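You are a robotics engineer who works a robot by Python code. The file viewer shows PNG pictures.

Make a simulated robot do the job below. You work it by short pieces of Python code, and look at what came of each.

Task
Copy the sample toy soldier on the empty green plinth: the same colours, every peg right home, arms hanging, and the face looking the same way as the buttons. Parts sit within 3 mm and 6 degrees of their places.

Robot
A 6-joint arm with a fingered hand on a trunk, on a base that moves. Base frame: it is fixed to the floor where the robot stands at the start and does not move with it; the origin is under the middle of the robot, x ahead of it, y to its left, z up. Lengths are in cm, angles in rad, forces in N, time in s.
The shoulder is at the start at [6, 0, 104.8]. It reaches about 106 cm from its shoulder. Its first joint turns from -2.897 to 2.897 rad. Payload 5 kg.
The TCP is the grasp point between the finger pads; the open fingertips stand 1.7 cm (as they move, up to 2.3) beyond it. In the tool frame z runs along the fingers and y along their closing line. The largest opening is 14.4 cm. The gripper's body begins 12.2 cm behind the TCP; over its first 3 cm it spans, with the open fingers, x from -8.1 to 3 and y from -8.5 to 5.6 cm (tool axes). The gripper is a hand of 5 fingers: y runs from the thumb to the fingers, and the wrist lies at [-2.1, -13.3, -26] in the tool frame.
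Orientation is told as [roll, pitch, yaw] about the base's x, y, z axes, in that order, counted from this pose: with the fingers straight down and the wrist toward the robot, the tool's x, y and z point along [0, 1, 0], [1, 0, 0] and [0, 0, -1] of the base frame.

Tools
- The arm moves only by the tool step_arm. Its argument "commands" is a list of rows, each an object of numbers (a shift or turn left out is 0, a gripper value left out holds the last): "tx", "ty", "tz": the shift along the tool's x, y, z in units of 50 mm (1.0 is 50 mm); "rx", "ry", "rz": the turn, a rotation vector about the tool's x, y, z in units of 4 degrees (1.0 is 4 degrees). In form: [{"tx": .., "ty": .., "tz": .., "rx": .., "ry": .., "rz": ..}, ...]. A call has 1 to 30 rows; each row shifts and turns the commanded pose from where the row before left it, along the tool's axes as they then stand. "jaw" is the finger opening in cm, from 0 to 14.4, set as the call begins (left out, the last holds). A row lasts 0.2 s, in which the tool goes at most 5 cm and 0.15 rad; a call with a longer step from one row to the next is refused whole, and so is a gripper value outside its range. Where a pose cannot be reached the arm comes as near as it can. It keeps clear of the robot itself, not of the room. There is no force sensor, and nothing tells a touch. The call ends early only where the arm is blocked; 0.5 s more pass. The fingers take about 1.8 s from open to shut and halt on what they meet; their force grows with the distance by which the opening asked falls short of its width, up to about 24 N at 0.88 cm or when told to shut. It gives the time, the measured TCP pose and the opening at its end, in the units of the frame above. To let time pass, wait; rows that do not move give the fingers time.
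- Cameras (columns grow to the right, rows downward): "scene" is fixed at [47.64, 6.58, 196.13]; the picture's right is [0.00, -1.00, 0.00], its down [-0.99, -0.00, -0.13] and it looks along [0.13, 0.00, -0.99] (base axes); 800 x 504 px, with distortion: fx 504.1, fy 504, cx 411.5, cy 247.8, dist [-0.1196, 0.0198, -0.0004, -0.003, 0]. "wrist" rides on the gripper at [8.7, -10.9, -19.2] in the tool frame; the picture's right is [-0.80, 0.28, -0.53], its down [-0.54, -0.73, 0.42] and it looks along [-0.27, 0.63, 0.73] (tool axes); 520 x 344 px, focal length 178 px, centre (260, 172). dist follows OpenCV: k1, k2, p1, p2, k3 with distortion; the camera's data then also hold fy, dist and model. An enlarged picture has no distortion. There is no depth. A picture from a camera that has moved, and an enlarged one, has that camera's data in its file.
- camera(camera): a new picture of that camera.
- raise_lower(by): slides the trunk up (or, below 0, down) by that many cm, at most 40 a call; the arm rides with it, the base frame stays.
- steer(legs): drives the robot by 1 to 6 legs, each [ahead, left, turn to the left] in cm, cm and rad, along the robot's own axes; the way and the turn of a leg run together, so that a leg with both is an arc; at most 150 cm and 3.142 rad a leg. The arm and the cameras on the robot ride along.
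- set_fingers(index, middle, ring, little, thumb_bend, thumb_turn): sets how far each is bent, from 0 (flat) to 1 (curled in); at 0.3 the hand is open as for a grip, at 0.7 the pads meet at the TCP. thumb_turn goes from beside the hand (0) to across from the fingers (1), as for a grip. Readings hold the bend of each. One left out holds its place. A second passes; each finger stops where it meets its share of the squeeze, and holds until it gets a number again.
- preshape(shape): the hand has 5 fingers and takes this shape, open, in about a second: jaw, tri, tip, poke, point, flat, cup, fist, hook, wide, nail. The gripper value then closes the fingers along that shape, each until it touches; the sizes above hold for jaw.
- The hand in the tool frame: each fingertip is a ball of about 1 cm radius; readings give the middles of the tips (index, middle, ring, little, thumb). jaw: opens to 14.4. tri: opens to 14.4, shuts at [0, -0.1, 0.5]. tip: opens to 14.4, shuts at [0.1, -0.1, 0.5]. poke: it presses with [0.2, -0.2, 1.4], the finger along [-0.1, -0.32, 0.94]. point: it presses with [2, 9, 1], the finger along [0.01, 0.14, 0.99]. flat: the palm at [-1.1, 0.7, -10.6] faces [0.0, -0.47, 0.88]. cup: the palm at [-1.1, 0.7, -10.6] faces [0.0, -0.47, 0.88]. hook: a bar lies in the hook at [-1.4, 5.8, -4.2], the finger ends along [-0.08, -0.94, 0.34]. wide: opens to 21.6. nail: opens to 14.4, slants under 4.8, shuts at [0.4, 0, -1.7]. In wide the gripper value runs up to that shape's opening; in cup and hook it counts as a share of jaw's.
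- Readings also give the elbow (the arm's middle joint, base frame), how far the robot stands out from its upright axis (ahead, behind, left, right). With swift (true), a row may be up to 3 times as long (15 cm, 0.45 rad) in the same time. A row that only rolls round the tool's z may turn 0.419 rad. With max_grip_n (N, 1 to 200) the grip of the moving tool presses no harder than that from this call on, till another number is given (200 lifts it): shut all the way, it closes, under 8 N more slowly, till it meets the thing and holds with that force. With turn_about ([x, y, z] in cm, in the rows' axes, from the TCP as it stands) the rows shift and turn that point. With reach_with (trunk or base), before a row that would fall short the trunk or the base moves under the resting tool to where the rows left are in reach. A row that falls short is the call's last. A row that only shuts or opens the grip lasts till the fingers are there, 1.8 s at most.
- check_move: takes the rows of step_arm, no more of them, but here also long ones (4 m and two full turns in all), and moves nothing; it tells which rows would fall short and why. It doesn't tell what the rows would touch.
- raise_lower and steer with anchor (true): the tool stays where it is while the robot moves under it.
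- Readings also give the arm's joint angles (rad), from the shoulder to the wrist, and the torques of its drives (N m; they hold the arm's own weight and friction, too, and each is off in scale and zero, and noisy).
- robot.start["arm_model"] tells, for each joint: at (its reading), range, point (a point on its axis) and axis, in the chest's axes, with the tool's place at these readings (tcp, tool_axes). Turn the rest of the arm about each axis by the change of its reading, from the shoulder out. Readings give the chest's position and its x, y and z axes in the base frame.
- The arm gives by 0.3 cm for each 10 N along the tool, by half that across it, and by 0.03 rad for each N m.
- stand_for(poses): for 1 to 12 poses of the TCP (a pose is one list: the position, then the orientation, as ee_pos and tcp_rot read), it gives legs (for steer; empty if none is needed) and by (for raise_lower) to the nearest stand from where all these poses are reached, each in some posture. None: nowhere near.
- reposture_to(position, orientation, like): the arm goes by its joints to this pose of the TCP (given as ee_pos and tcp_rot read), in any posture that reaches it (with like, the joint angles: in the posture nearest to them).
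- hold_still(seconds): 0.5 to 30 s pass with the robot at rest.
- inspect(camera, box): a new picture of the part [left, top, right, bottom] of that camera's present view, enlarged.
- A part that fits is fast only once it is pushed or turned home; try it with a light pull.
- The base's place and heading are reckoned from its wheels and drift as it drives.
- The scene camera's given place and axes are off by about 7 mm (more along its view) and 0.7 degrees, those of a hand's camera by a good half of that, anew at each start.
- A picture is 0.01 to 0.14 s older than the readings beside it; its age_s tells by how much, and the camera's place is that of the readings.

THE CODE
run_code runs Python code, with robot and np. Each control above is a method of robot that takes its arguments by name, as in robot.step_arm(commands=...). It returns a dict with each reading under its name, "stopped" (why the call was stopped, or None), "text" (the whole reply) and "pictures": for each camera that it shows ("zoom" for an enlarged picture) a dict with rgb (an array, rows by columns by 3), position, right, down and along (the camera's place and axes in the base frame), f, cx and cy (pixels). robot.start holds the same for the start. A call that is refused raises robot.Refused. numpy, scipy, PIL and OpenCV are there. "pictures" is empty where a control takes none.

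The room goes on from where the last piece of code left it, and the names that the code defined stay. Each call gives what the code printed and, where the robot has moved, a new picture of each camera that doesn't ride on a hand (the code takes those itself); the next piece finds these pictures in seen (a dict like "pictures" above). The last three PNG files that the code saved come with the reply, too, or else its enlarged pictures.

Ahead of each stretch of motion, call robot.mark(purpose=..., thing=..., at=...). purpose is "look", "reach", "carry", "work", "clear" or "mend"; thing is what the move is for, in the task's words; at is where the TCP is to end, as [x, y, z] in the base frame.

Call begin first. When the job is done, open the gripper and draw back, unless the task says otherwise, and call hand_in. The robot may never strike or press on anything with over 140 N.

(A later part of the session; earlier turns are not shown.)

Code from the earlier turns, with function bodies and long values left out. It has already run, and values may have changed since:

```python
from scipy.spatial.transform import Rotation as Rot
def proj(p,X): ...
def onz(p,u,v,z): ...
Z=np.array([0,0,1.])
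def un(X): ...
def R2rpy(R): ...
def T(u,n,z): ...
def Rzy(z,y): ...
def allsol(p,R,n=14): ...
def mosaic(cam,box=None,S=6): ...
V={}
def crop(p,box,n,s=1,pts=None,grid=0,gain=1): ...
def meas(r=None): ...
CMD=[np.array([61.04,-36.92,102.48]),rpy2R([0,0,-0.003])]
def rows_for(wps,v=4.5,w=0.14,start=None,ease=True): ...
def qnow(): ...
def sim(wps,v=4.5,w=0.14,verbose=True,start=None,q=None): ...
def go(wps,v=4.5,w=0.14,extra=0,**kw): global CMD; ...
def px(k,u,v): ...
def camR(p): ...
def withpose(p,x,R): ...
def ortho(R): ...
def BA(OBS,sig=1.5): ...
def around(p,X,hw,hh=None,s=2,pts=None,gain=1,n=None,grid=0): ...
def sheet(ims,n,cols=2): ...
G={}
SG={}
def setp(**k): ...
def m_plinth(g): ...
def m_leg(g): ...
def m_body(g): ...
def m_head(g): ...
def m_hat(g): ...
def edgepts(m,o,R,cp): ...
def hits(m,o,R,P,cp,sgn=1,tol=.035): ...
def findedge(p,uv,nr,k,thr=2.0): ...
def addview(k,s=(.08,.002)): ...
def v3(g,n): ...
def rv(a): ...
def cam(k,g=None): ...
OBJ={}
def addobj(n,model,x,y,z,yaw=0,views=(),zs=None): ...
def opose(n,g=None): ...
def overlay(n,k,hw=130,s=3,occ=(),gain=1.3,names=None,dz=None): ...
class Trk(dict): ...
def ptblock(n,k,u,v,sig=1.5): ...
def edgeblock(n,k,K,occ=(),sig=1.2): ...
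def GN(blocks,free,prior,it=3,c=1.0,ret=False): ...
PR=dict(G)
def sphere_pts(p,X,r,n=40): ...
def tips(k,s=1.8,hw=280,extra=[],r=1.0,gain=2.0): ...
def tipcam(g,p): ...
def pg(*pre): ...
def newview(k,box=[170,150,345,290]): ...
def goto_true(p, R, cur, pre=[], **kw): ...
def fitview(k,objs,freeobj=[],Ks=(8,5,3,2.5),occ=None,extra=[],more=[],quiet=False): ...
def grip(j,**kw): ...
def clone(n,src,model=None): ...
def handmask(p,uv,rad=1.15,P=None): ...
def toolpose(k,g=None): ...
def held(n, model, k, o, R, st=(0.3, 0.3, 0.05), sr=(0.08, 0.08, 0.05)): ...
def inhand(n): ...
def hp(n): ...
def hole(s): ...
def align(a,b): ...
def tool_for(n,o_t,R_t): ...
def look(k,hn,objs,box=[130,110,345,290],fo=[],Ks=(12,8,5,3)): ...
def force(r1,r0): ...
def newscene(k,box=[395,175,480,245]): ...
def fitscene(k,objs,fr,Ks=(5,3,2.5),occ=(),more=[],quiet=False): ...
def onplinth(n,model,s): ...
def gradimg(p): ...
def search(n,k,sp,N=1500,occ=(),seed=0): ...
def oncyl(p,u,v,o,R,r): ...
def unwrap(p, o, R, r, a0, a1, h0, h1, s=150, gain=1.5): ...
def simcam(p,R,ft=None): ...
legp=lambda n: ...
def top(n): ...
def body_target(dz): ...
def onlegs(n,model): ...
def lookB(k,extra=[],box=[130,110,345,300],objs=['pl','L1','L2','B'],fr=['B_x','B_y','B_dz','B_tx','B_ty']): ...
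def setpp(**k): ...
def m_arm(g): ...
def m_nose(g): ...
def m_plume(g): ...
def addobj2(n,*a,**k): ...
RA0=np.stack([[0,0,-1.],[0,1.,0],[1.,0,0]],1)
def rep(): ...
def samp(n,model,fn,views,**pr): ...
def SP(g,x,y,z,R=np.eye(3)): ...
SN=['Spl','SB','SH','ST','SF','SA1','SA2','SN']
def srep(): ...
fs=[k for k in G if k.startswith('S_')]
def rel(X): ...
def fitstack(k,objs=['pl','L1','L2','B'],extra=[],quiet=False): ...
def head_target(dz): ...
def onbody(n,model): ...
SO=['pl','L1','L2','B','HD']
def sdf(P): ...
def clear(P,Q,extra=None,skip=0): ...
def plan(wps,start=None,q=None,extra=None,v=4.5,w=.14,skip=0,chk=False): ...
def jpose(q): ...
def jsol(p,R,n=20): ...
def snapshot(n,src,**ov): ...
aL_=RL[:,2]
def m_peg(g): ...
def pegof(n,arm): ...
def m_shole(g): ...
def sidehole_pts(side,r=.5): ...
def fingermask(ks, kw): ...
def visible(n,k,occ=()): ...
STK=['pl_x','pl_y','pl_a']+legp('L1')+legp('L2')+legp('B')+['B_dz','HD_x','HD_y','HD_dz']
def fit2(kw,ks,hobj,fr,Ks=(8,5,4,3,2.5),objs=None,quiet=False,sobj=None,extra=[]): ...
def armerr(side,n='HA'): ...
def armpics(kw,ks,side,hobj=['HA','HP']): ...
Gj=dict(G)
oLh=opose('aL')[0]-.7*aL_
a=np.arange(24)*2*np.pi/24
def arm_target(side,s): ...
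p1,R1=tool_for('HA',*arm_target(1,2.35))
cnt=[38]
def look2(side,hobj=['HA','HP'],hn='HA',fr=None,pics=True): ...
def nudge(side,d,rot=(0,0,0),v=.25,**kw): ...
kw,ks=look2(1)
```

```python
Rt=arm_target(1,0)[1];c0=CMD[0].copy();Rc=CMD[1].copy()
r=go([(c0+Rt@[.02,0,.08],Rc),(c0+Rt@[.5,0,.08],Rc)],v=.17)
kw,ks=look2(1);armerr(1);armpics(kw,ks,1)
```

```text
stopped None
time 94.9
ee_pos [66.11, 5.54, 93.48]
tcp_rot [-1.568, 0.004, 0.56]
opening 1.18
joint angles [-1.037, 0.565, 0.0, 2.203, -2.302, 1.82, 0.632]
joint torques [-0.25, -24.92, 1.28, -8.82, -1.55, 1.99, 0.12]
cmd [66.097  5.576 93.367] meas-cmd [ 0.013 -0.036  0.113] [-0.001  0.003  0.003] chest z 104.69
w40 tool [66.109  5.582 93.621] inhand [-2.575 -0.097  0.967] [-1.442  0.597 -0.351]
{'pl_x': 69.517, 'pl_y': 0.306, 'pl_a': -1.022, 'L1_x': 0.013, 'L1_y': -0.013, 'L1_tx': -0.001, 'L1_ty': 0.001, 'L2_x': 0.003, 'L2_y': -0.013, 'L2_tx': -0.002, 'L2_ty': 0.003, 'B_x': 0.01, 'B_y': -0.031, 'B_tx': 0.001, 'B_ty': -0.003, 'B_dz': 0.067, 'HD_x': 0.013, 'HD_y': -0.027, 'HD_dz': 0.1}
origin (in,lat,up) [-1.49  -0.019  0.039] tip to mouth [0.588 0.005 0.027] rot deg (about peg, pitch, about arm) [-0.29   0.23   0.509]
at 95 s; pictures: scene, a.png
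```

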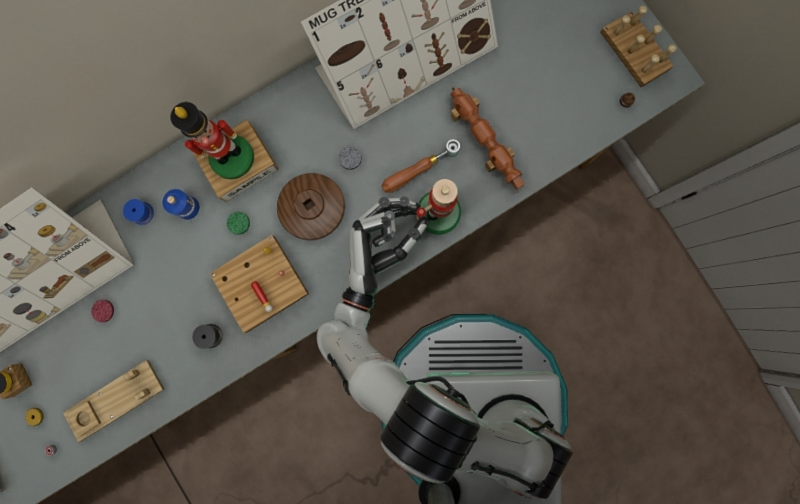

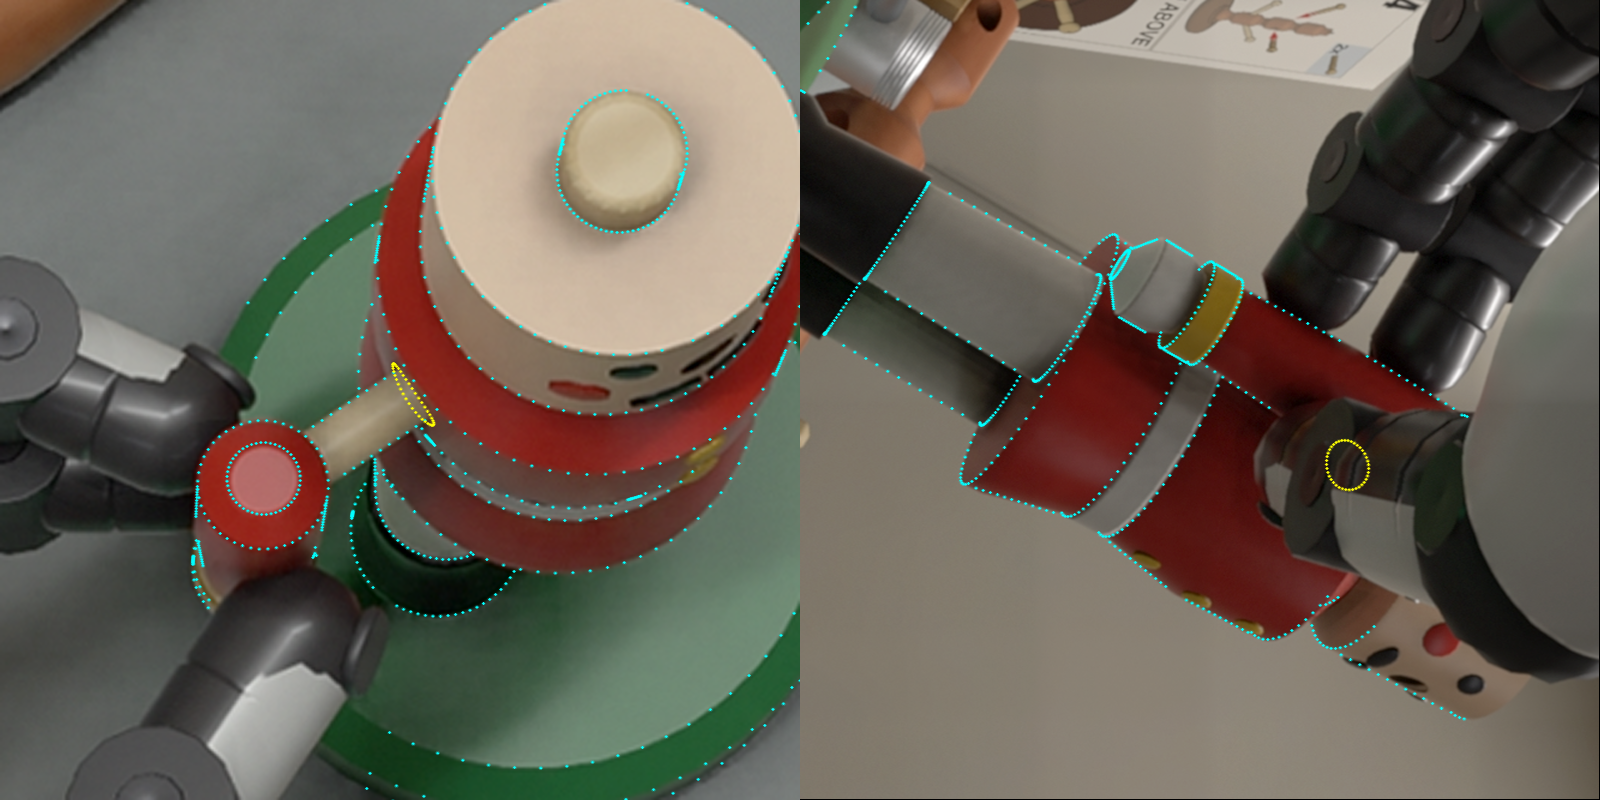

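```python
nudge(1,[.85,0.0,-.03],v=.25)
kw,ks=look2(1);armerr(1);armpics(kw,ks,1)
```

```text
stopped None
time 96.2
ee_pos [66.43, 4.8, 93.56]
tcp_rot [-1.568, 0.002, 0.563]
opening 1.18
joint angles [-1.021, 0.56, 0.0, 2.213, -2.316, 1.813, 0.641]
joint torques [0.04, -25.05, 1.57, -8.07, -1.54, 1.96, 0.25]
cmd [66.565  4.867 93.338] meas-cmd [-0.135 -0.067  0.222] [-0.     0.001  0.006] chest z 104.69
w41 tool [66.513  4.957 93.621] inhand [-2.569 -0.094  0.955] [-1.573  0.672 -0.486]
{'pl_x': 69.514, 'pl_y': 0.304, 'pl_a': -1.027, 'L1_x': 0.017, 'L1_y': -0.012, 'L1_tx': 0.001, 'L1_ty': -0.0, 'L2_x': 0.002, 'L2_y': -0.013, 'L2_tx': -0.002, 'L2_ty': 0.002, 'B_x': 0.006, 'B_y': -0.04, 'B_tx': 0.003, 'B_ty': -0.004, 'B_dz': 0.067, 'HD_x': 0.012, 'HD_y': -0.027, 'HD_dz': 0.102}
origin (in,lat,up) [-0.768 -0.027  0.03 ] tip to mouth [1.31  0.009 0.015] rot deg (about peg, pitch, about arm) [-0.508  0.275  0.79 ]
at 96 s; pictures: scene, a.png
```

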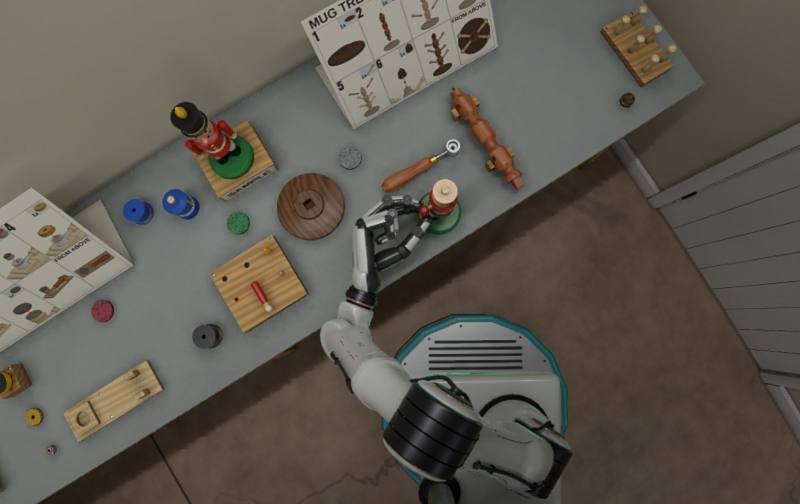

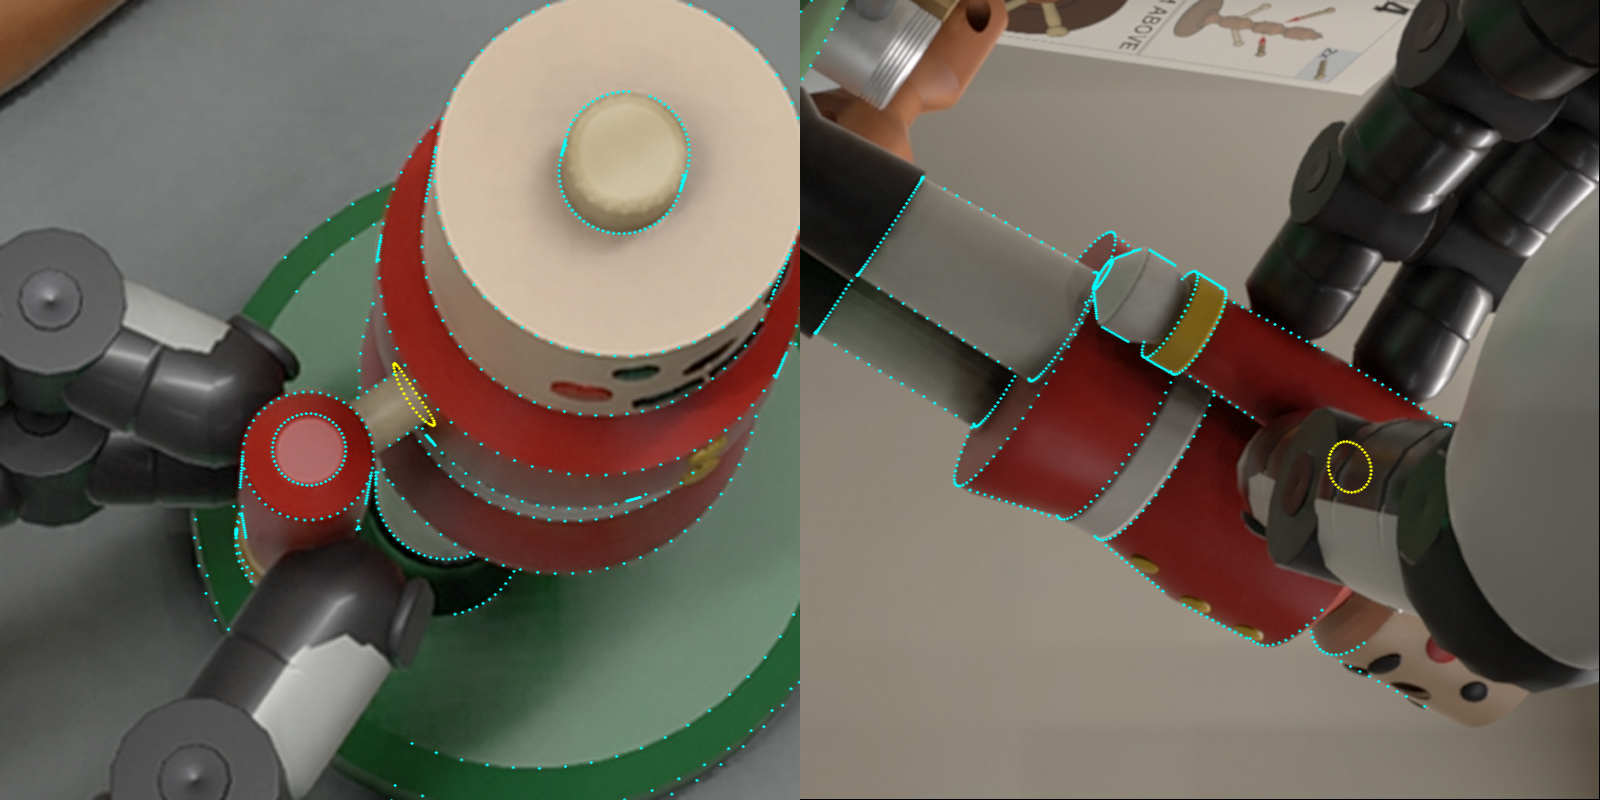

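```python
nudge(1,[.9,0.02,-.02],v=.25)
kw,ks=look2(1);armerr(1);armpics(kw,ks,1)
```

```text
stopped None
time 97.3
ee_pos [67.02, 4.18, 93.42]
tcp_rot [-1.568, 0.002, 0.563]
opening 1.2
joint angles [-1.0, 0.555, 0.0, 2.225, -2.33, 1.805, 0.653]
joint torques [-0.25, -25.1, 1.21, -8.0, -1.45, 1.9, 0.21]
cmd [67.075  4.124 93.318] meas-cmd [-0.055  0.056  0.102] [-0.     0.001  0.006] chest z 104.69
w42 tool [67.054  4.192 93.64 ] inhand [-2.555 -0.164  0.875] [-1.572  0.036  0.3  ]
{'pl_x': 69.518, 'pl_y': 0.306, 'pl_a': -1.027, 'L1_x': 0.017, 'L1_y': -0.013, 'L1_tx': 0.009, 'L1_ty': 0.005, 'L2_x': 0.003, 'L2_y': -0.013, 'L2_tx': 0.002, 'L2_ty': 0.007, 'B_x': 0.013, 'B_y': -0.075, 'B_tx': 0.004, 'B_ty': -0.001, 'B_dz': 0.07, 'HD_x': 0.013, 'HD_y': -0.028, 'HD_dz': 0.08}
origin (in,lat,up) [ 0.033 -0.064  0.023] tip to mouth [ 2.121 -0.016  0.053] rot deg (about peg, pitch, about arm) [ 0.278 -0.573  0.834]
at 97 s; pictures: scene, a.png
```

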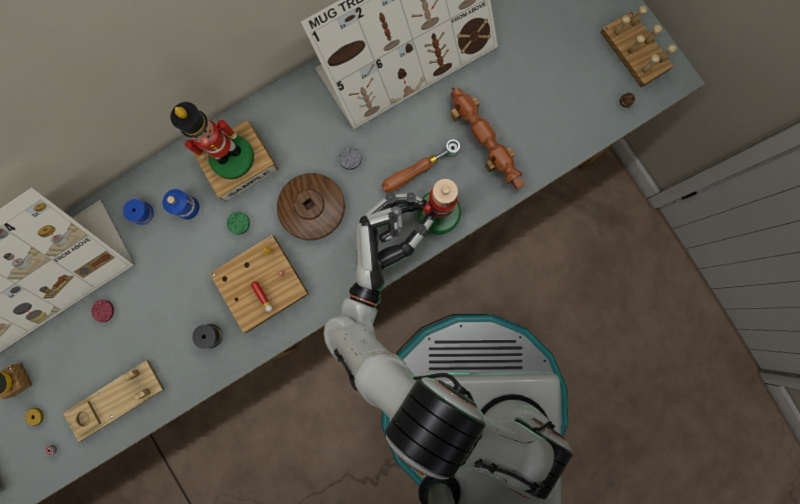

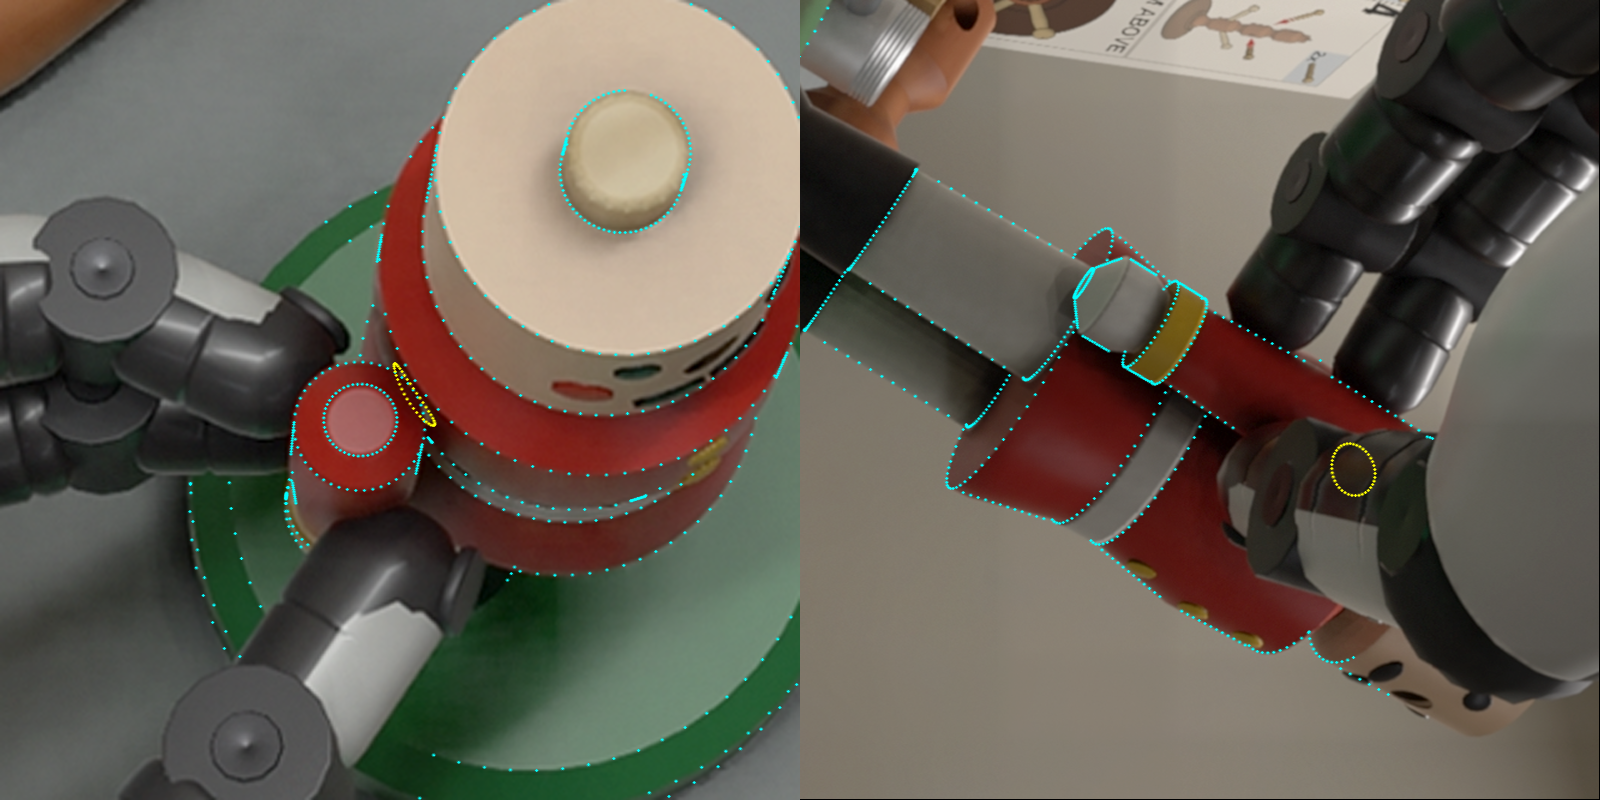

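```python
TOYR=4.8
oR,RR=opose('aR');aR_=RR[:,2];uR=np.cross(aR_,Z);RpA=Rzy(-Z,uR)@rv([.005,0,0]);cA=oR-2.35*aR_
pA=np.array([cA[0],cA[1],84.38])-RpA@np.array([0.0,-.1,.8])*[1,1,0]
c0=CMD[0].copy();Rc=CMD[1].copy();out=opose('B')[1][:,0]
wA=[(c0+out*3.5,Rc),(pA+[3,-5,8],Rc@Rot.from_rotvec(Rot.from_matrix(Rc.T@RpA).as_rotvec()*.88).as_matrix()),(pA+[0,0,4.5],RpA),(pA+[0,0,2.5],RpA)]
Q=plan(wA,chk=True,skip=1);print(Q[:,:6])
iA=opose('B')[0]+[0,0,6.83-2.35]-out*(3.85+.9+2.8);RiA=Rzy(out,np.cross(out,Z))
print(RiA[:,0])
def slerp(Ra,Rb,t):return Ra@rv(Rot.from_matrix(Ra.T@Rb).as_rotvec()*t)
exA=np.array([[2.4,0,.85,.9],[-4.6,0,.85,.9],[1.7,0,3.6,.4]])
wA2=[(pA+[0,0,5],RpA),(T(24,50,99),slerp(RpA,RiA,.45)),(T(42,48,97),slerp(RpA,RiA,.85)),(iA-out*2.5-np.cross(out,Z)*3,RiA),(iA,RiA)]
Q2=plan(wA2,start=(pA,RpA),q=Q[-1,:6],extra=exA,skip=1);print(Q2[:,:6])
```

```text
rows 18 max err 0.00 max dq 0.18 min|q5| 1.84 end [-1.252  0.881  1.061 -1.143  2.002  1.674]
{'table': (2.1, 1, 19), 'board': (2.6, 17, 0), 'plume': (4.9, 17, 3), 'toy': (3.9, 1, 1)}
every row is in reach
fingertips at the last pose, as now bent (base frame): [[52.5, 40.2, 86.5], [50.4, 38.9, 86.5], [47.2, 39.5, 96.3], [45.8, 38.8, 97.0], [49.7, 42.3, 86.6]]
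[[-1.074  0.587  2.166 -2.272  1.838  0.606]
 [-1.106  0.611  2.065 -2.178  1.868  0.617]
 [-1.131  0.636  1.964 -2.096  1.904  0.629]
 [-1.149  0.661  1.862 -2.025  1.945  0.641]
 [-1.163  0.686  1.762 -1.963  1.99   0.655]
 [-1.173  0.711  1.663 -1.908  2.037  0.674]
 [-1.18   0.735  1.568 -1.858  2.083  0.697]
 [-1.186  0.758  1.476 -1.81   2.129  0.727]
 [-1.19   0.779  1.389 -1.764  2.171  0.765]
 [-1.193  0.798  1.309 -1.716  2.208  0.814]
 [-1.196  0.814  1.237 -1.665  2.236  0.874]
 [-1.199  0.826  1.174 -1.608  2.254  0.95 ]
 [-1.203  0.833  1.122 -1.543  2.256  1.041]
 [-1.207  0.836  1.082 -1.469  2.243  1.151]
 [-1.212  0.834  1.055 -1.386  2.211  1.277]
 [-1.231  0.85   1.045 -1.278  2.138  1.451]
 [-1.252  0.862  1.045 -1.17   2.049  1.632]
 [-1.252  0.881  1.061 -1.143  2.002  1.674]]
[ 0.002 -0.002  1.   ]
rows 21 max err 1.13 max dq 0.80 min|q5| 0.51 end [ 0.341  0.981  1.485  0.596  2.17  -1.67 ]
{'table': (5.2, 1, 23), 'board': (2.6, 1, 23), 'plume': (5.9, 1, 0), 'toy': (-1.2, 20, 23), 'trunk': (-1.1, 19, 15), 'burner': (5.8, 20, 11)}
[[-1.252  0.881  1.061 -1.143  2.002  1.674]
 [-1.252  0.857  1.04  -1.177  2.061  1.621]
 [-1.223  0.612  1.405 -1.04   1.731  1.804]
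 [-1.182  0.403  1.687 -0.971  1.473  1.905]
 [-1.125  0.211  1.923 -0.928  1.25   1.956]
 [-1.043  0.027  2.125 -0.885  1.043  1.957]
 [-0.926 -0.15   2.296 -0.805  0.842  1.882]
 [-0.759 -0.312  2.433 -0.614  0.649  1.659]
 [-0.529 -0.438  2.531 -0.175  0.511  1.13 ]
 [-0.246 -0.496  2.566  0.415  0.566  0.329]
 [-0.031 -0.415  2.566  0.79   0.707 -0.272]
 [ 0.147 -0.283  2.551  0.931  0.91  -0.679]
 [ 0.282 -0.124  2.487  0.944  1.114 -0.959]
 [ 0.379  0.043  2.397  0.897  1.303 -1.161]
 [ 0.446  0.206  2.288  0.82   1.481 -1.316]
 [ 0.492  0.363  2.164  0.728  1.654 -1.441]
 [ 0.521  0.511  2.027  0.627  1.83  -1.551]
 [ 0.482  0.671  1.863  0.597  1.949 -1.61 ]
 [ 0.443  0.827  1.68   0.555  2.084 -1.664]
 [ 0.406  0.988  1.472  0.504  2.236 -1.714]
 [ 0.341  0.981  1.485  0.596  2.17  -1.67 ]]
at 97 s; pictures: scene
```

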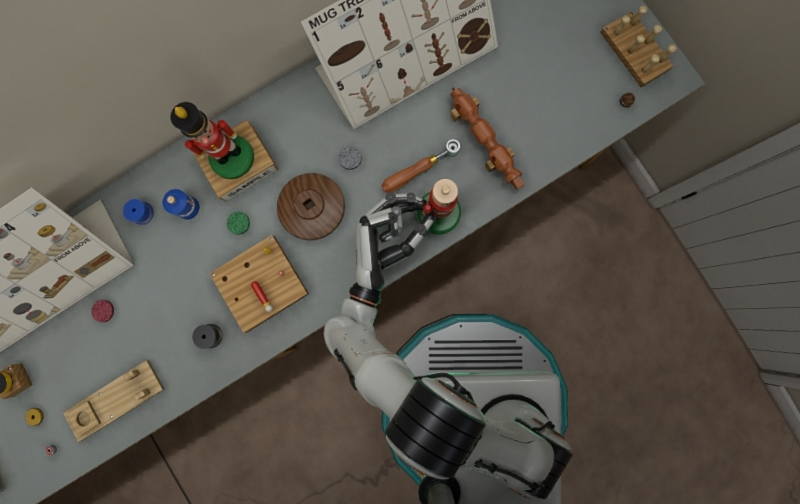

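```python
def m_trunk(g):return dict(prof=[(g['k_r'],-1.3),(g['k_r'],1.3)],circ=[],sil=[0])
cs=cam('s');o1=onz(cs,*px('s',1255,447)[1:],83.5)
setpp(k_r=(2.35,.2));addobj2('trk',m_trunk,o1[0],o1[1],'zt',np.radians(31.5),['s','w1','w28']);OBJ['trk']['R0']=RA0;G['trk_dz']=PR['trk_dz']=3.35
for K in(14,8,5,3):
    EB=[b for b in(edgeblock('trk',k,K) for k in('s','w1')) if b];GN(EB,['k_r','trk_x','trk_y','trk_dz'],PR,it=3,c=K/4)
print(G['k_r'],un(opose('trk')[0]),'top',opose('trk')[0][2]+G['k_r'])
sheet([overlay('trk','s',130,3),overlay('trk','w1',130,3)],'a.png')
tl=np.radians(4.5)
RpA=Rzy(-Z*np.cos(tl)-aR_*np.sin(tl),uR)@rv([.005,0,0]);cA=oR-1.65*aR_
pA=np.array([cA[0],cA[1],84.45])-RpA@np.array([0.0,-.1,.85])*[1,1,0]
held('HA2',m_arm,'w42',RpA.T@(oR-pA),RpA.T@RR);iA,RiA=tool_for('HA2',*arm_target(-1,2.7));print(pA,iA)
wA=[(c0+out*3.5,Rc),(pA+[3,-5,8],slerp(Rc,RpA,.88)),(pA+[0,0,4.5],RpA),(pA+[0,0,2.5],RpA)]
Q=plan(wA,chk=True,skip=1)
exA=np.array([[1.7,0,.85,.9],[-5.3,0,.85,.9],[1.0,0,3.6,.4]])
wA2=[(pA+[0,0,4],RpA),(T(14,62,105),slerp(RpA,RiA,.3)),(T(34,61,112),slerp(RpA,RiA,.62)),(iA-out*2.2+[0,0,12],slerp(RpA,RiA,.9)),(iA-out*2.2+[0,0,2],RiA),(iA,RiA)]
Q2=plan(wA2,start=(pA,RpA),q=jsol(pA,RpA)[0],extra=exA,skip=1);print(Q2[:,:6])
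```

```text
2.300141351532128 [56.109 61.399 83.167] top 85.46680810245465
[51.414 41.403 84.45 ] [73.676 -5.951 94.563]
rows 17 max err 0.00 max dq 0.19 min|q5| 1.84 end [-1.227  0.965  0.91  -1.199  2.149  1.497]
{'table': (2.1, 1, 19), 'board': (2.4, 3, 19), 'plume': (4.1, 16, 3), 'toy': (4.1, 1, 1)}
every row is in reach
fingertips at the last pose, as now bent (base frame): [[53.1, 40.6, 86.4], [51.0, 39.3, 86.6], [48.5, 40.2, 96.6], [47.1, 39.6, 97.4], [50.3, 42.7, 86.7]]
rows 22 max err 0.00 max dq 0.47 min|q5| 0.80 end [ 0.339  0.923  1.502  0.598  2.103 -1.651]
{'board': (4.0, 1, 23), 'plume': (5.2, 1, 0), 'toy': (-1.4, 21, 23), 'trunk': (0.5, 21, 11)}
[[-1.227  0.952  0.895 -1.224  2.188  1.461]
 [-1.197  0.751  1.168 -1.101  1.939  1.592]
 [-1.16   0.583  1.372 -1.029  1.75   1.655]
 [-1.116  0.43   1.538 -0.976  1.591  1.678]
 [-1.061  0.289  1.676 -0.926  1.449  1.67 ]
 [-0.994  0.159  1.789 -0.869  1.32   1.63 ]
 [-0.913  0.039  1.879 -0.794  1.201  1.553]
 [-0.815 -0.067  1.948 -0.688  1.093  1.433]
 [-0.649 -0.161  2.034 -0.457  0.909  1.204]
 [-0.46  -0.209  2.081 -0.121  0.797  0.825]
 [-0.263 -0.205  2.088  0.247  0.809  0.35 ]
 [-0.08  -0.15   2.054  0.51   0.939 -0.078]
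 [ 0.073 -0.053  1.983  0.641  1.133 -0.401]
 [ 0.168  0.053  1.953  0.724  1.273 -0.647]
 [ 0.244  0.176  1.897  0.751  1.429 -0.852]
 [ 0.302  0.31   1.817  0.739  1.593 -1.024]
 [ 0.346  0.451  1.713  0.698  1.763 -1.173]
 [ 0.378  0.596  1.588  0.636  1.94  -1.306]
 [ 0.374  0.699  1.556  0.622  2.003 -1.415]
 [ 0.368  0.808  1.506  0.598  2.073 -1.52 ]
 [ 0.36   0.923  1.438  0.563  2.151 -1.619]
 [ 0.339  0.923  1.502  0.598  2.103 -1.651]]
at 97 s; pictures: scene, a.png
```

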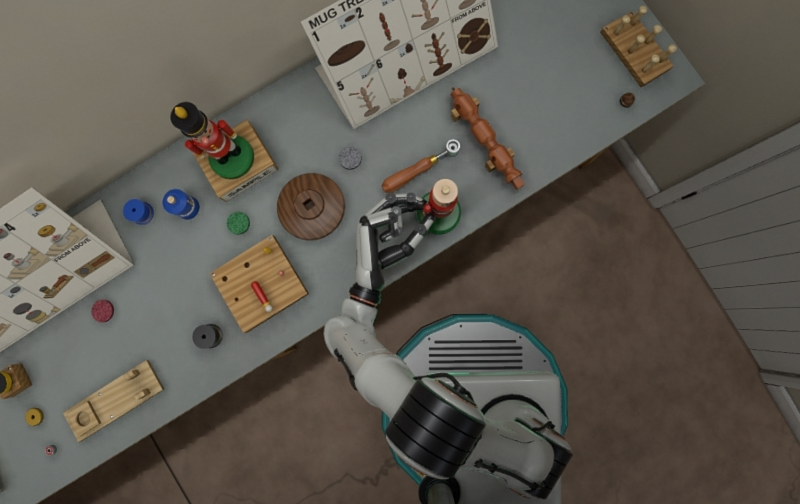

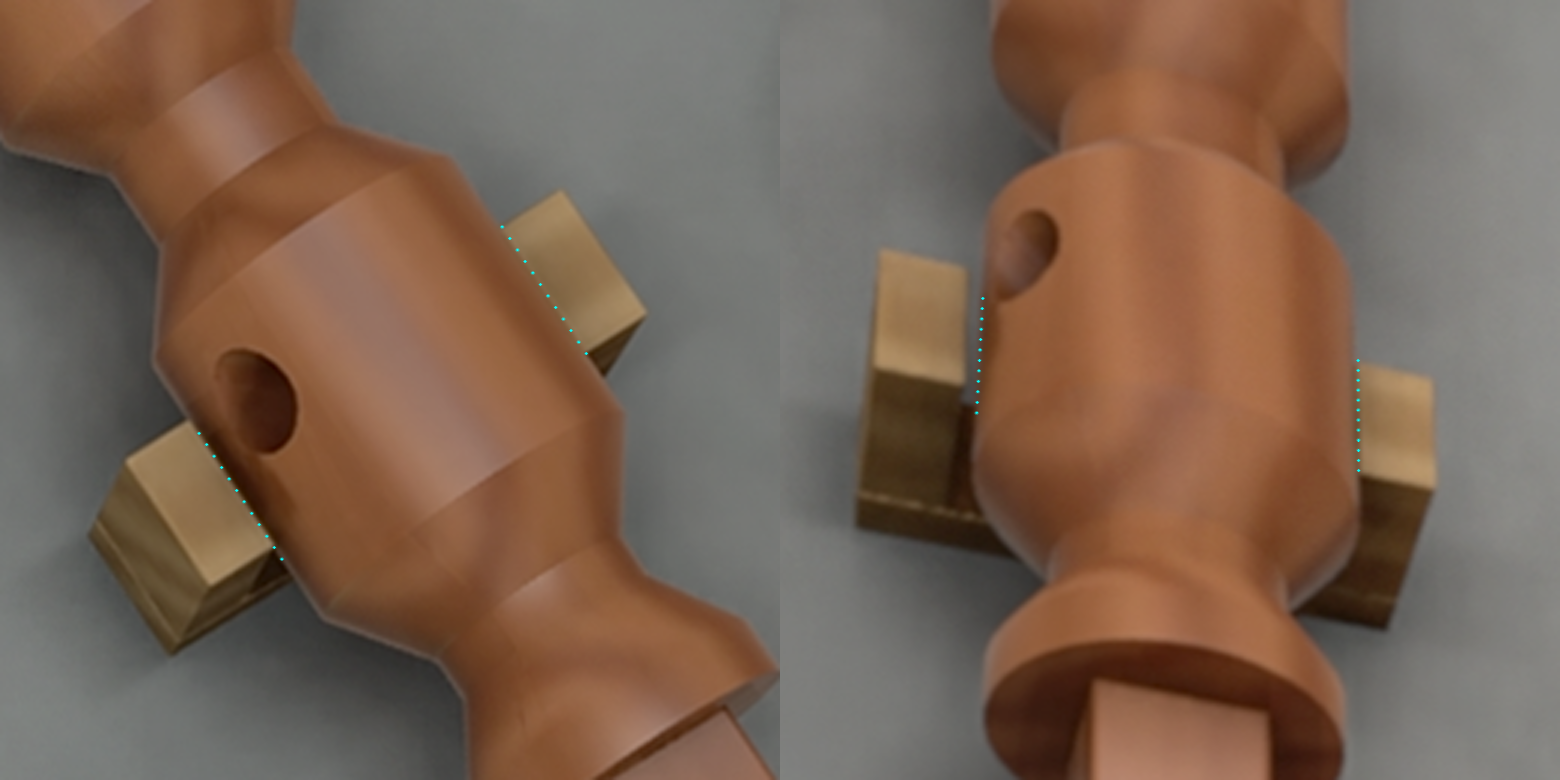

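```python
robot.mark(purpose='clear',thing='first arm',at=(c0+out*3.5).tolist())
r=go([(c0,Rc),(c0,Rc),(c0+out*.8,Rc),(c0+out*3.5+[0,0,.7],Rc)],jaw=3.3)
robot.mark(purpose='reach',thing='second arm',at=pA.tolist())
wA=[(pA+[3,-5,8],slerp(Rc,RpA,.88)),(pA+[0,0,4.5],RpA),(pA+[0,0,2.6],RpA)]
plan(wA)
r=go(wA)
newview('w43',[60,110,345,344])
search('aR','w43',{'w43_t0':.5,'w43_t1':.5,'w43_t2':.3},N=1200)
for i in range(3):PR[f'w43_t{i}']=0.
fitview('w43',['aR','nose','plume'],Ks=(5,3,2.5))
x,R=toolpose('w43');print(x,R2rpy(R),'grip point in tool',R.T@(cA-x),R.T@aR_,r['fingertips'])
def onside(n,side):
    def pose(g):
        o,R=opose('B',g);out=R[:,0]*side;Rt=np.stack([-out,np.cross(R[:,2],-out),R[:,2]],1)
        return o+R[:,2]*6.83+out*3.85+Rt@v3(g,n+'_t'),Rt@rv(v3(g,n+'_r'))
    OBJ[n]=dict(m=m_arm,pose=pose,views=[])
    for i in range(3):G[f'{n}_t{i}']=PR[f'{n}_t{i}']=0.;SG[f'{n}_t{i}']=(.3,.05,.04)[i];G[f'{n}_r{i}']=PR[f'{n}_r{i}']=0.;SG[f'{n}_r{i}']=(.05,.03,1e-4)[i]
onside('A1',1);SO=['pl','L1','L2','B','HD','A1']
newscene('s8',[400,160,480,240]);fitstack('s8',SO,hp('A1'))
sheet([overlay('aR','w43',400,1.0,names=['aR','nose','plume'],gain=1.3),overlay('B','s8',200,2,names=SO,occ=SO,dz=2)],'a.png',2)
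```

```text
stopped None
time 99.6
ee_pos [65.09, 7.11, 94.25]
tcp_rot [-1.568, 0.002, 0.563]
opening 3.15
joint angles [-1.079, 0.56, 0.0, 2.18, -2.271, 1.834, 0.593]
joint torques [0.19, -25.5, 1.06, -8.34, -1.53, 1.73, 0.24]
cmd [65.161  7.055 94.028] meas-cmd [-0.071  0.055  0.222] [-0.     0.001  0.006] chest z 104.69
rows 16 max err 0.00 max dq 0.19 min|q5| 1.87 end [-1.227  0.964  0.909 -1.2    2.152  1.495]
{'table': (2.8, 0, 19), 'board': (2.6, 15, 0), 'plume': (4.2, 15, 3), 'toy': (4.1, 0, 1)}
stopped None
time 103.3
ee_pos [51.3, 41.25, 87.09]
tcp_rot [-0.08, 0.002, -1.01]
opening 3.15
joint angles [-1.229, 0.948, 0.0, 0.932, -1.196, 2.145, 1.503]
joint torques [-0.15, -37.12, 1.05, -14.09, -1.85, 0.02, 0.1]
cmd [51.414 41.403 87.05 ] meas-cmd [-0.114 -0.153  0.04 ] [-0.003 -0.     0.002] chest z 104.78
search 1.9151858129876604 [0.064 0.232 0.147]
[(('aR', 'w43'), 154, 0.43), (('nose', 'w43'), 46, 0.7), (('plume', 'w43'), 166, 0.47)]
{'w43_t0': (0.025, 0.007), 'w43_t1': (0.086, 0.013), 'w43_t2': (-0.083, 0.02), 'w43_r0': (-0.001, 0.002), 'w43_r1': (0.002, 0.001), 'w43_r2': (0.004, 0.001)}
[51.179 41.227 87.238] [-0.084  0.003 -1.006] grip point in tool [ 0.533 -0.115  3.634] [ 0.996  0.006 -0.091] [[1.33, 2.65, 0.58], [-1.27, 2.61, 0.52], [-3.63, -1.1, -7.94], [-5.23, -1.21, -8.83], [0.01, -2.91, 0.5]]
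[(('pl', 's8'), 168, 0.14), (('L1', 's8'), 37, 0.08), (('B', 's8'), 161, 0.25), (('HD', 's8'), 234, 0.14), (('A1', 's8'), 226, 0.64)]
{'pl_x': (69.519, 0.006), 'pl_y': (0.299, 0.005), 'pl_a': (-1.025, 0.011), 'L1_x': (0.002, 0.015), 'L1_y': (-0.006, 0.02), 'L1_tx': (0.005, 0.012), 'L1_ty': (0.004, 0.006), 'L2_x': (0.0, 0.03), 'L2_y': (0.0, 0.03), 'L2_tx': (0.0, 0.02), 'L2_ty': (0.0, 0.02), 'B_x': (0.015, 0.01), 'B_y': (-0.031, 0.01), 'B_tx': (0.001, 0.001), 'B_ty': (-0.001, 0.001), 'A1_t0': (0.004, 0.01), 'A1_t1': (0.008, 0.042), 'A1_t2': (0.0, 0.04), 'A1_r0': (-0.022, 0.002), 'A1_r1': (-0.026, 0.002), 'A1_r2': (0.0, 0.0)}
at 103 s; pictures: scene, a.png
```

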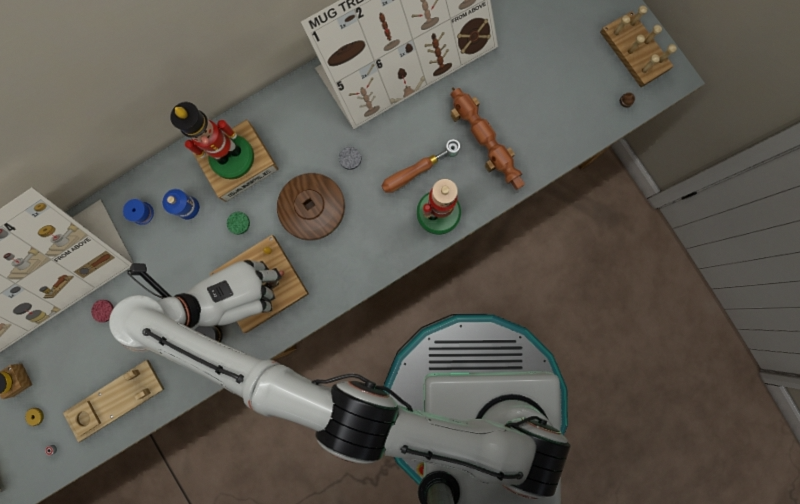

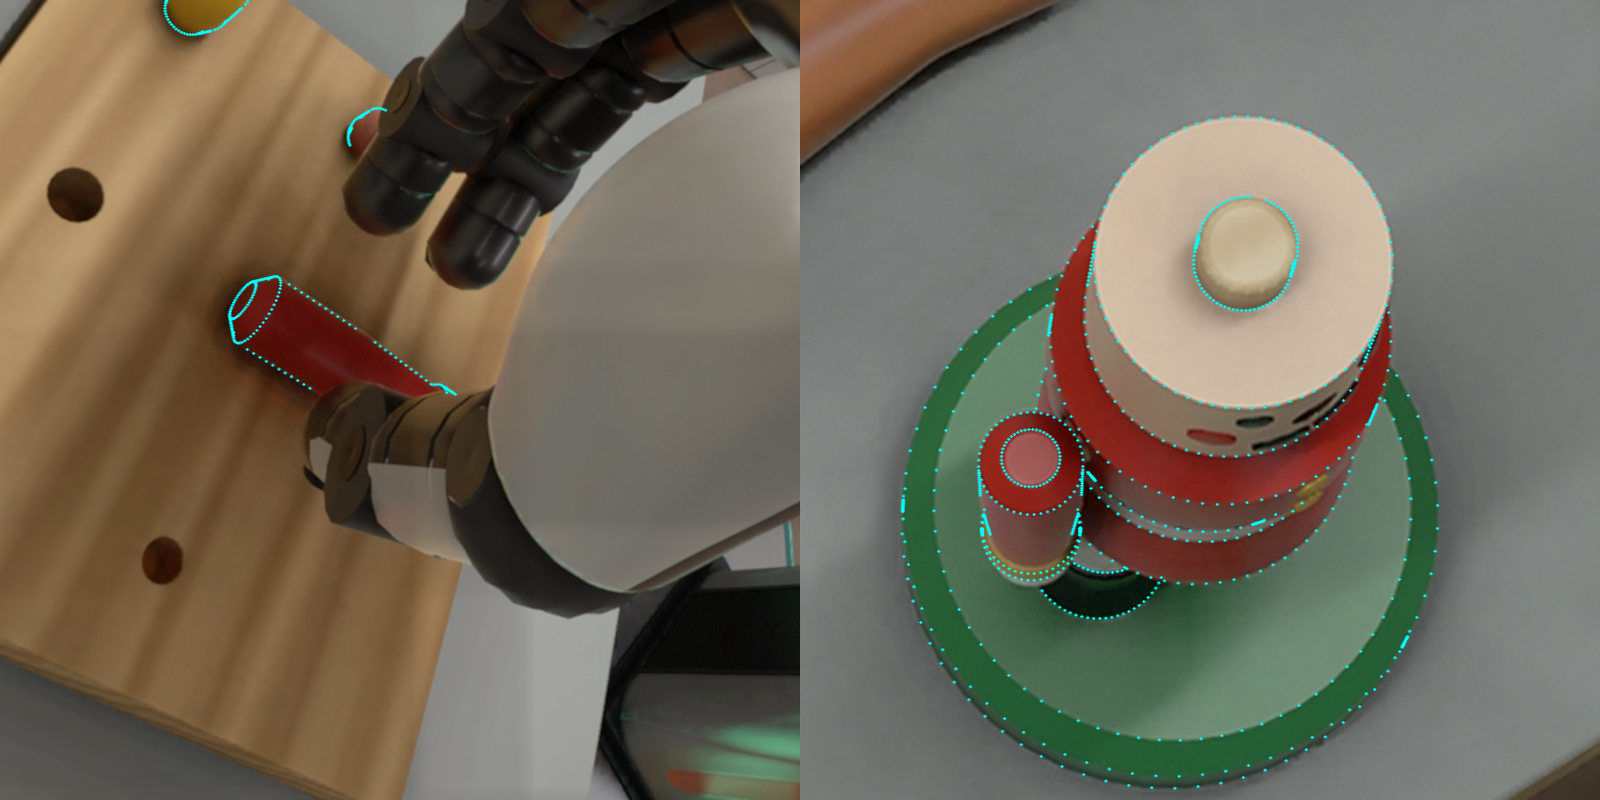

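```python
r=goto_true(pA+[0,0,-.03],RpA,toolpose('w43'),pre=[(pA+[0,0,1.4],RpA)],v=.9)
print(force(r,V['w43']['read']))
def m_hole(rr):return lambda g:dict(prof=[(.01,-.02),(.01,-.01)],circ=[(g[rr],0)],sil=[],small=True)
setpp(o_r1=(.67,.05),o_r2=(.47,.05))
addobj2('hoR',m_hole('o_r1'),G['legR_x'],G['legR_y'],'zb');addobj2('hoL',m_hole('o_r1'),G['legL_x'],G['legL_y'],'zb');oh_=opose('aL')[0]-.68*aL_;addobj2('hoA',m_hole('o_r2'),oh_[0],oh_[1],'zb')
newview('w44',[60,110,345,344])
search('aR','w44',{'w44_t0':.4,'w44_t1':.4,'w44_t2':.3},N=900)
for i in range(3):PR[f'w44_t{i}']=0.
fitview('w44',['aR','hoR','hoL','hoA','plume'],['o_r1'],Ks=(7,5,3,2.5))
x,R=toolpose('w44');print(x,R2rpy(R),'grip point in tool',R.T@(cA-x),R.T@aR_,r['fingertips'])
sheet([overlay('aR','w44',450,1.1,names=['aR','hoR','hoL','hoA','plume'],gain=1.3,dz=0)],'a.png',1)
```

```text
stopped None
time 104.4
ee_pos [51.49, 41.45, 84.37]
tcp_rot [-0.075, 0.001, -1.016]
opening 3.22
joint angles [-1.225, 0.986, 0.0, 0.93, -1.164, 2.091, 1.557]
joint torques [-0.64, -36.47, 1.38, -13.89, -1.59, 0.06, 0.0]
cmd [51.649 41.579 84.232] meas-cmd [-0.159 -0.129  0.138] [-0.006 -0.002  0.002] chest z 104.79
[ 0.541 -0.58   1.113]
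search 1.9186145509374122 [-0.068 -0.241 -0.158]
[(('aR', 'w44'), 98, 0.38), (('hoR', 'w44'), 46, 0.64), (('hoL', 'w44'), 48, 0.72), (('hoA', 'w44'), 48, 0.38), (('plume', 'w44'), 164, 0.61)]
{'w44_t0': (-0.008, 0.003), 'w44_t1': (-0.057, 0.007), 'w44_t2': (0.142, 0.012), 'w44_r0': (0.002, 0.002), 'w44_r1': (0.004, 0.001), 'w44_r2': (0.001, 0.001), 'o_r1': (0.655, 0.003)}
[51.522 41.398 84.473] [-0.077  0.007 -1.014] grip point in tool [-0.086 -0.16   0.911] [ 0.996 -0.003 -0.084] [[1.18, 2.62, 0.55], [-1.27, 2.61, 0.52], [-3.63, -1.1, -7.94], [-5.23, -1.21, -8.83], [0.01, -2.91, 0.5]]
at 104 s; pictures: scene, a.png
```

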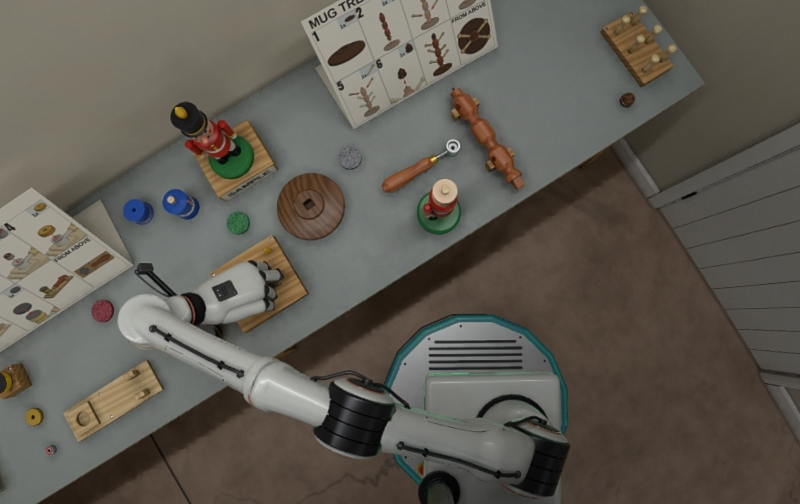

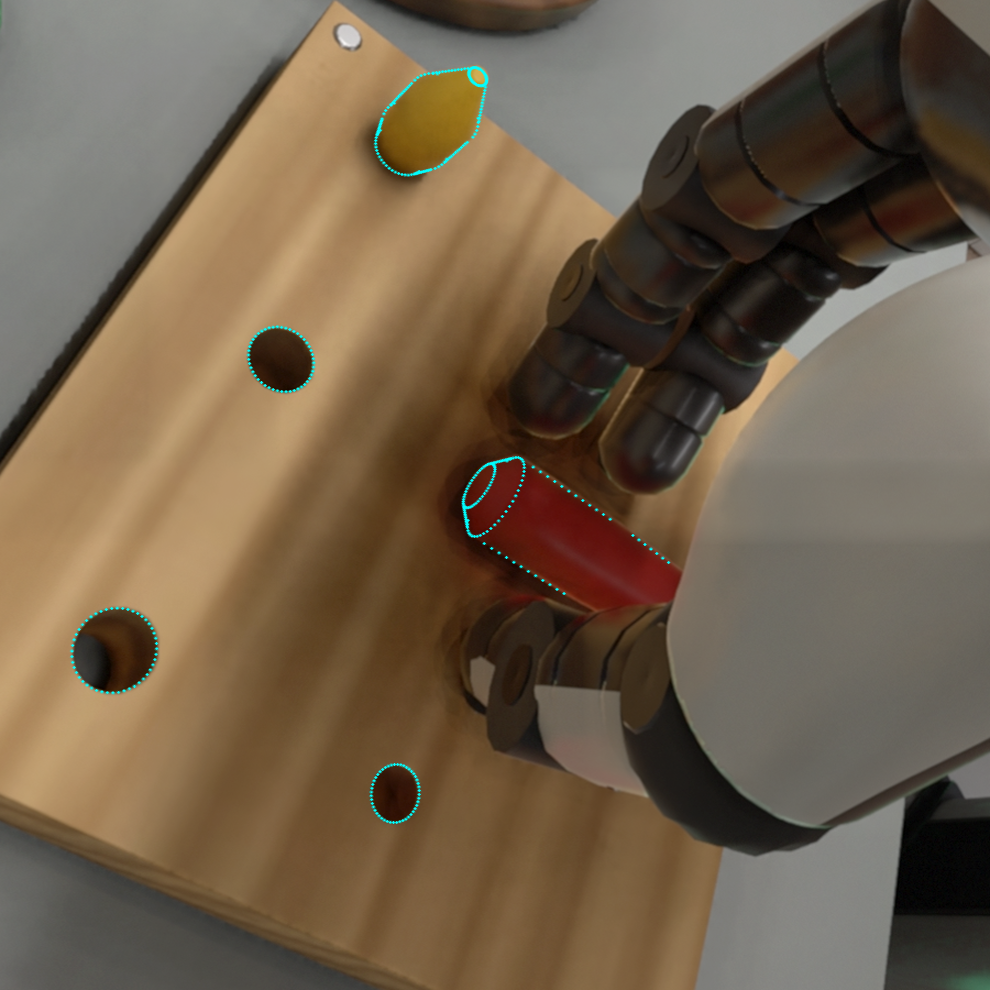

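```python
r=grip(0,max_grip_n=8)
x,R=toolpose('w44');held('HA',m_arm,'w44',R.T@(oR-x),R.T@RR,st=(.2,.2,.15),sr=(1e-4,.05,.05))
robot.mark(purpose='carry',thing='second arm',at=tool_for('HA',*arm_target(-1,0))[0].tolist())
c0=CMD[0].copy();Rc=CMD[1].copy()
r=go([(c0+[0,0,1.6],Rc),(c0+[0,0,3.8],Rc)],v=.9);print(r['fingertips'])
newview('w45',[60,110,345,344]);OBJ['HA']['k']='w45'
fitview('w45',['hoR','hoL','hoA','plume'],Ks=(10,7,5,3),occ=['HA'])
for a in hp('HA'):SG[a]=.2 if '_t' in a else .05
SG['HA_r0']=1e-4
fitview('w45',['HA'],hp('HA'),Ks=(8,5,3,2.5));print(inhand('HA'))
sheet([overlay('HA','w45',300,1.7,names=['HA','HP','hoR','hoL','hoA'],occ=['HA'],gain=1.3,dz=-1)],'a.png',1)
```

```text
stopped None
time 106.1
ee_pos [51.47, 41.47, 84.33]
tcp_rot [-0.075, 0.001, -1.014]
opening 1.44
bend [0.66, 0.67, 0.99, 1.0, 0.66, 1.0]
fingertips [[1.23, 1.73, 0.62], [-1.36, 1.68, 0.56], [-3.57, -1.0, -8.6], [-5.11, -0.95, -9.56], [0.03, -1.72, 0.34]]
joint torques [-0.65, -35.57, 1.24, -14.09, -1.15, 0.39, -0.1]
stopped None
time 107.6
ee_pos [51.39, 41.55, 88.33]
tcp_rot [-0.075, 0.003, -1.014]
opening 1.36
joint angles [-1.227, 0.948, 0.0, 0.906, -1.216, 2.178, 1.477]
joint torques [-0.25, -36.92, 1.88, -14.84, -1.93, 0.02, -0.03]
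cmd [51.649 41.579 88.032] meas-cmd [-0.259 -0.029  0.298] [-0.004 -0.     0.004] chest z 104.78
[[1.17, 1.72, 0.64], [-1.35, 1.58, 0.52], [-3.55, -0.65, -9.3], [-5.21, -0.89, -10.0], [0.03, -1.72, 0.34]]
[(('hoR', 'w45'), 48, 0.74), (('hoL', 'w45'), 48, 0.49), (('hoA', 'w45'), 48, 0.58), (('plume', 'w45'), 164, 0.53)]
{'w45_t0': (0.038, 0.007), 'w45_t1': (0.05, 0.009), 'w45_t2': (-0.044, 0.015), 'w45_r0': (0.001, 0.002), 'w45_r1': (0.004, 0.001), 'w45_r2': (0.002, 0.001)}
[(('HA', 'w45'), 128, 0.32)]
{'w45_t0': (0.0, 0.08), 'w45_t1': (0.0, 0.08), 'w45_t2': (0.0, 0.08), 'w45_r0': (0.0, 0.002), 'w45_r1': (0.0, 0.002), 'w45_r2': (0.0, 0.002), 'HA_t0': (1.517, 0.034), 'HA_t1': (-0.068, 0.056), 'HA_t2': (0.78, 0.1), 'HA_r0': (0.0, 0.0), 'HA_r1': (-0.036, 0.008), 'HA_r2': (0.039, 0.007)}
(array([ 1.517, -0.068,  0.78 ]), array([[ 0.049,  0.037,  0.998],
       [ 0.009, -0.999,  0.036],
       [ 0.999,  0.007, -0.049]]))
at 108 s; pictures: scene, a.png
```

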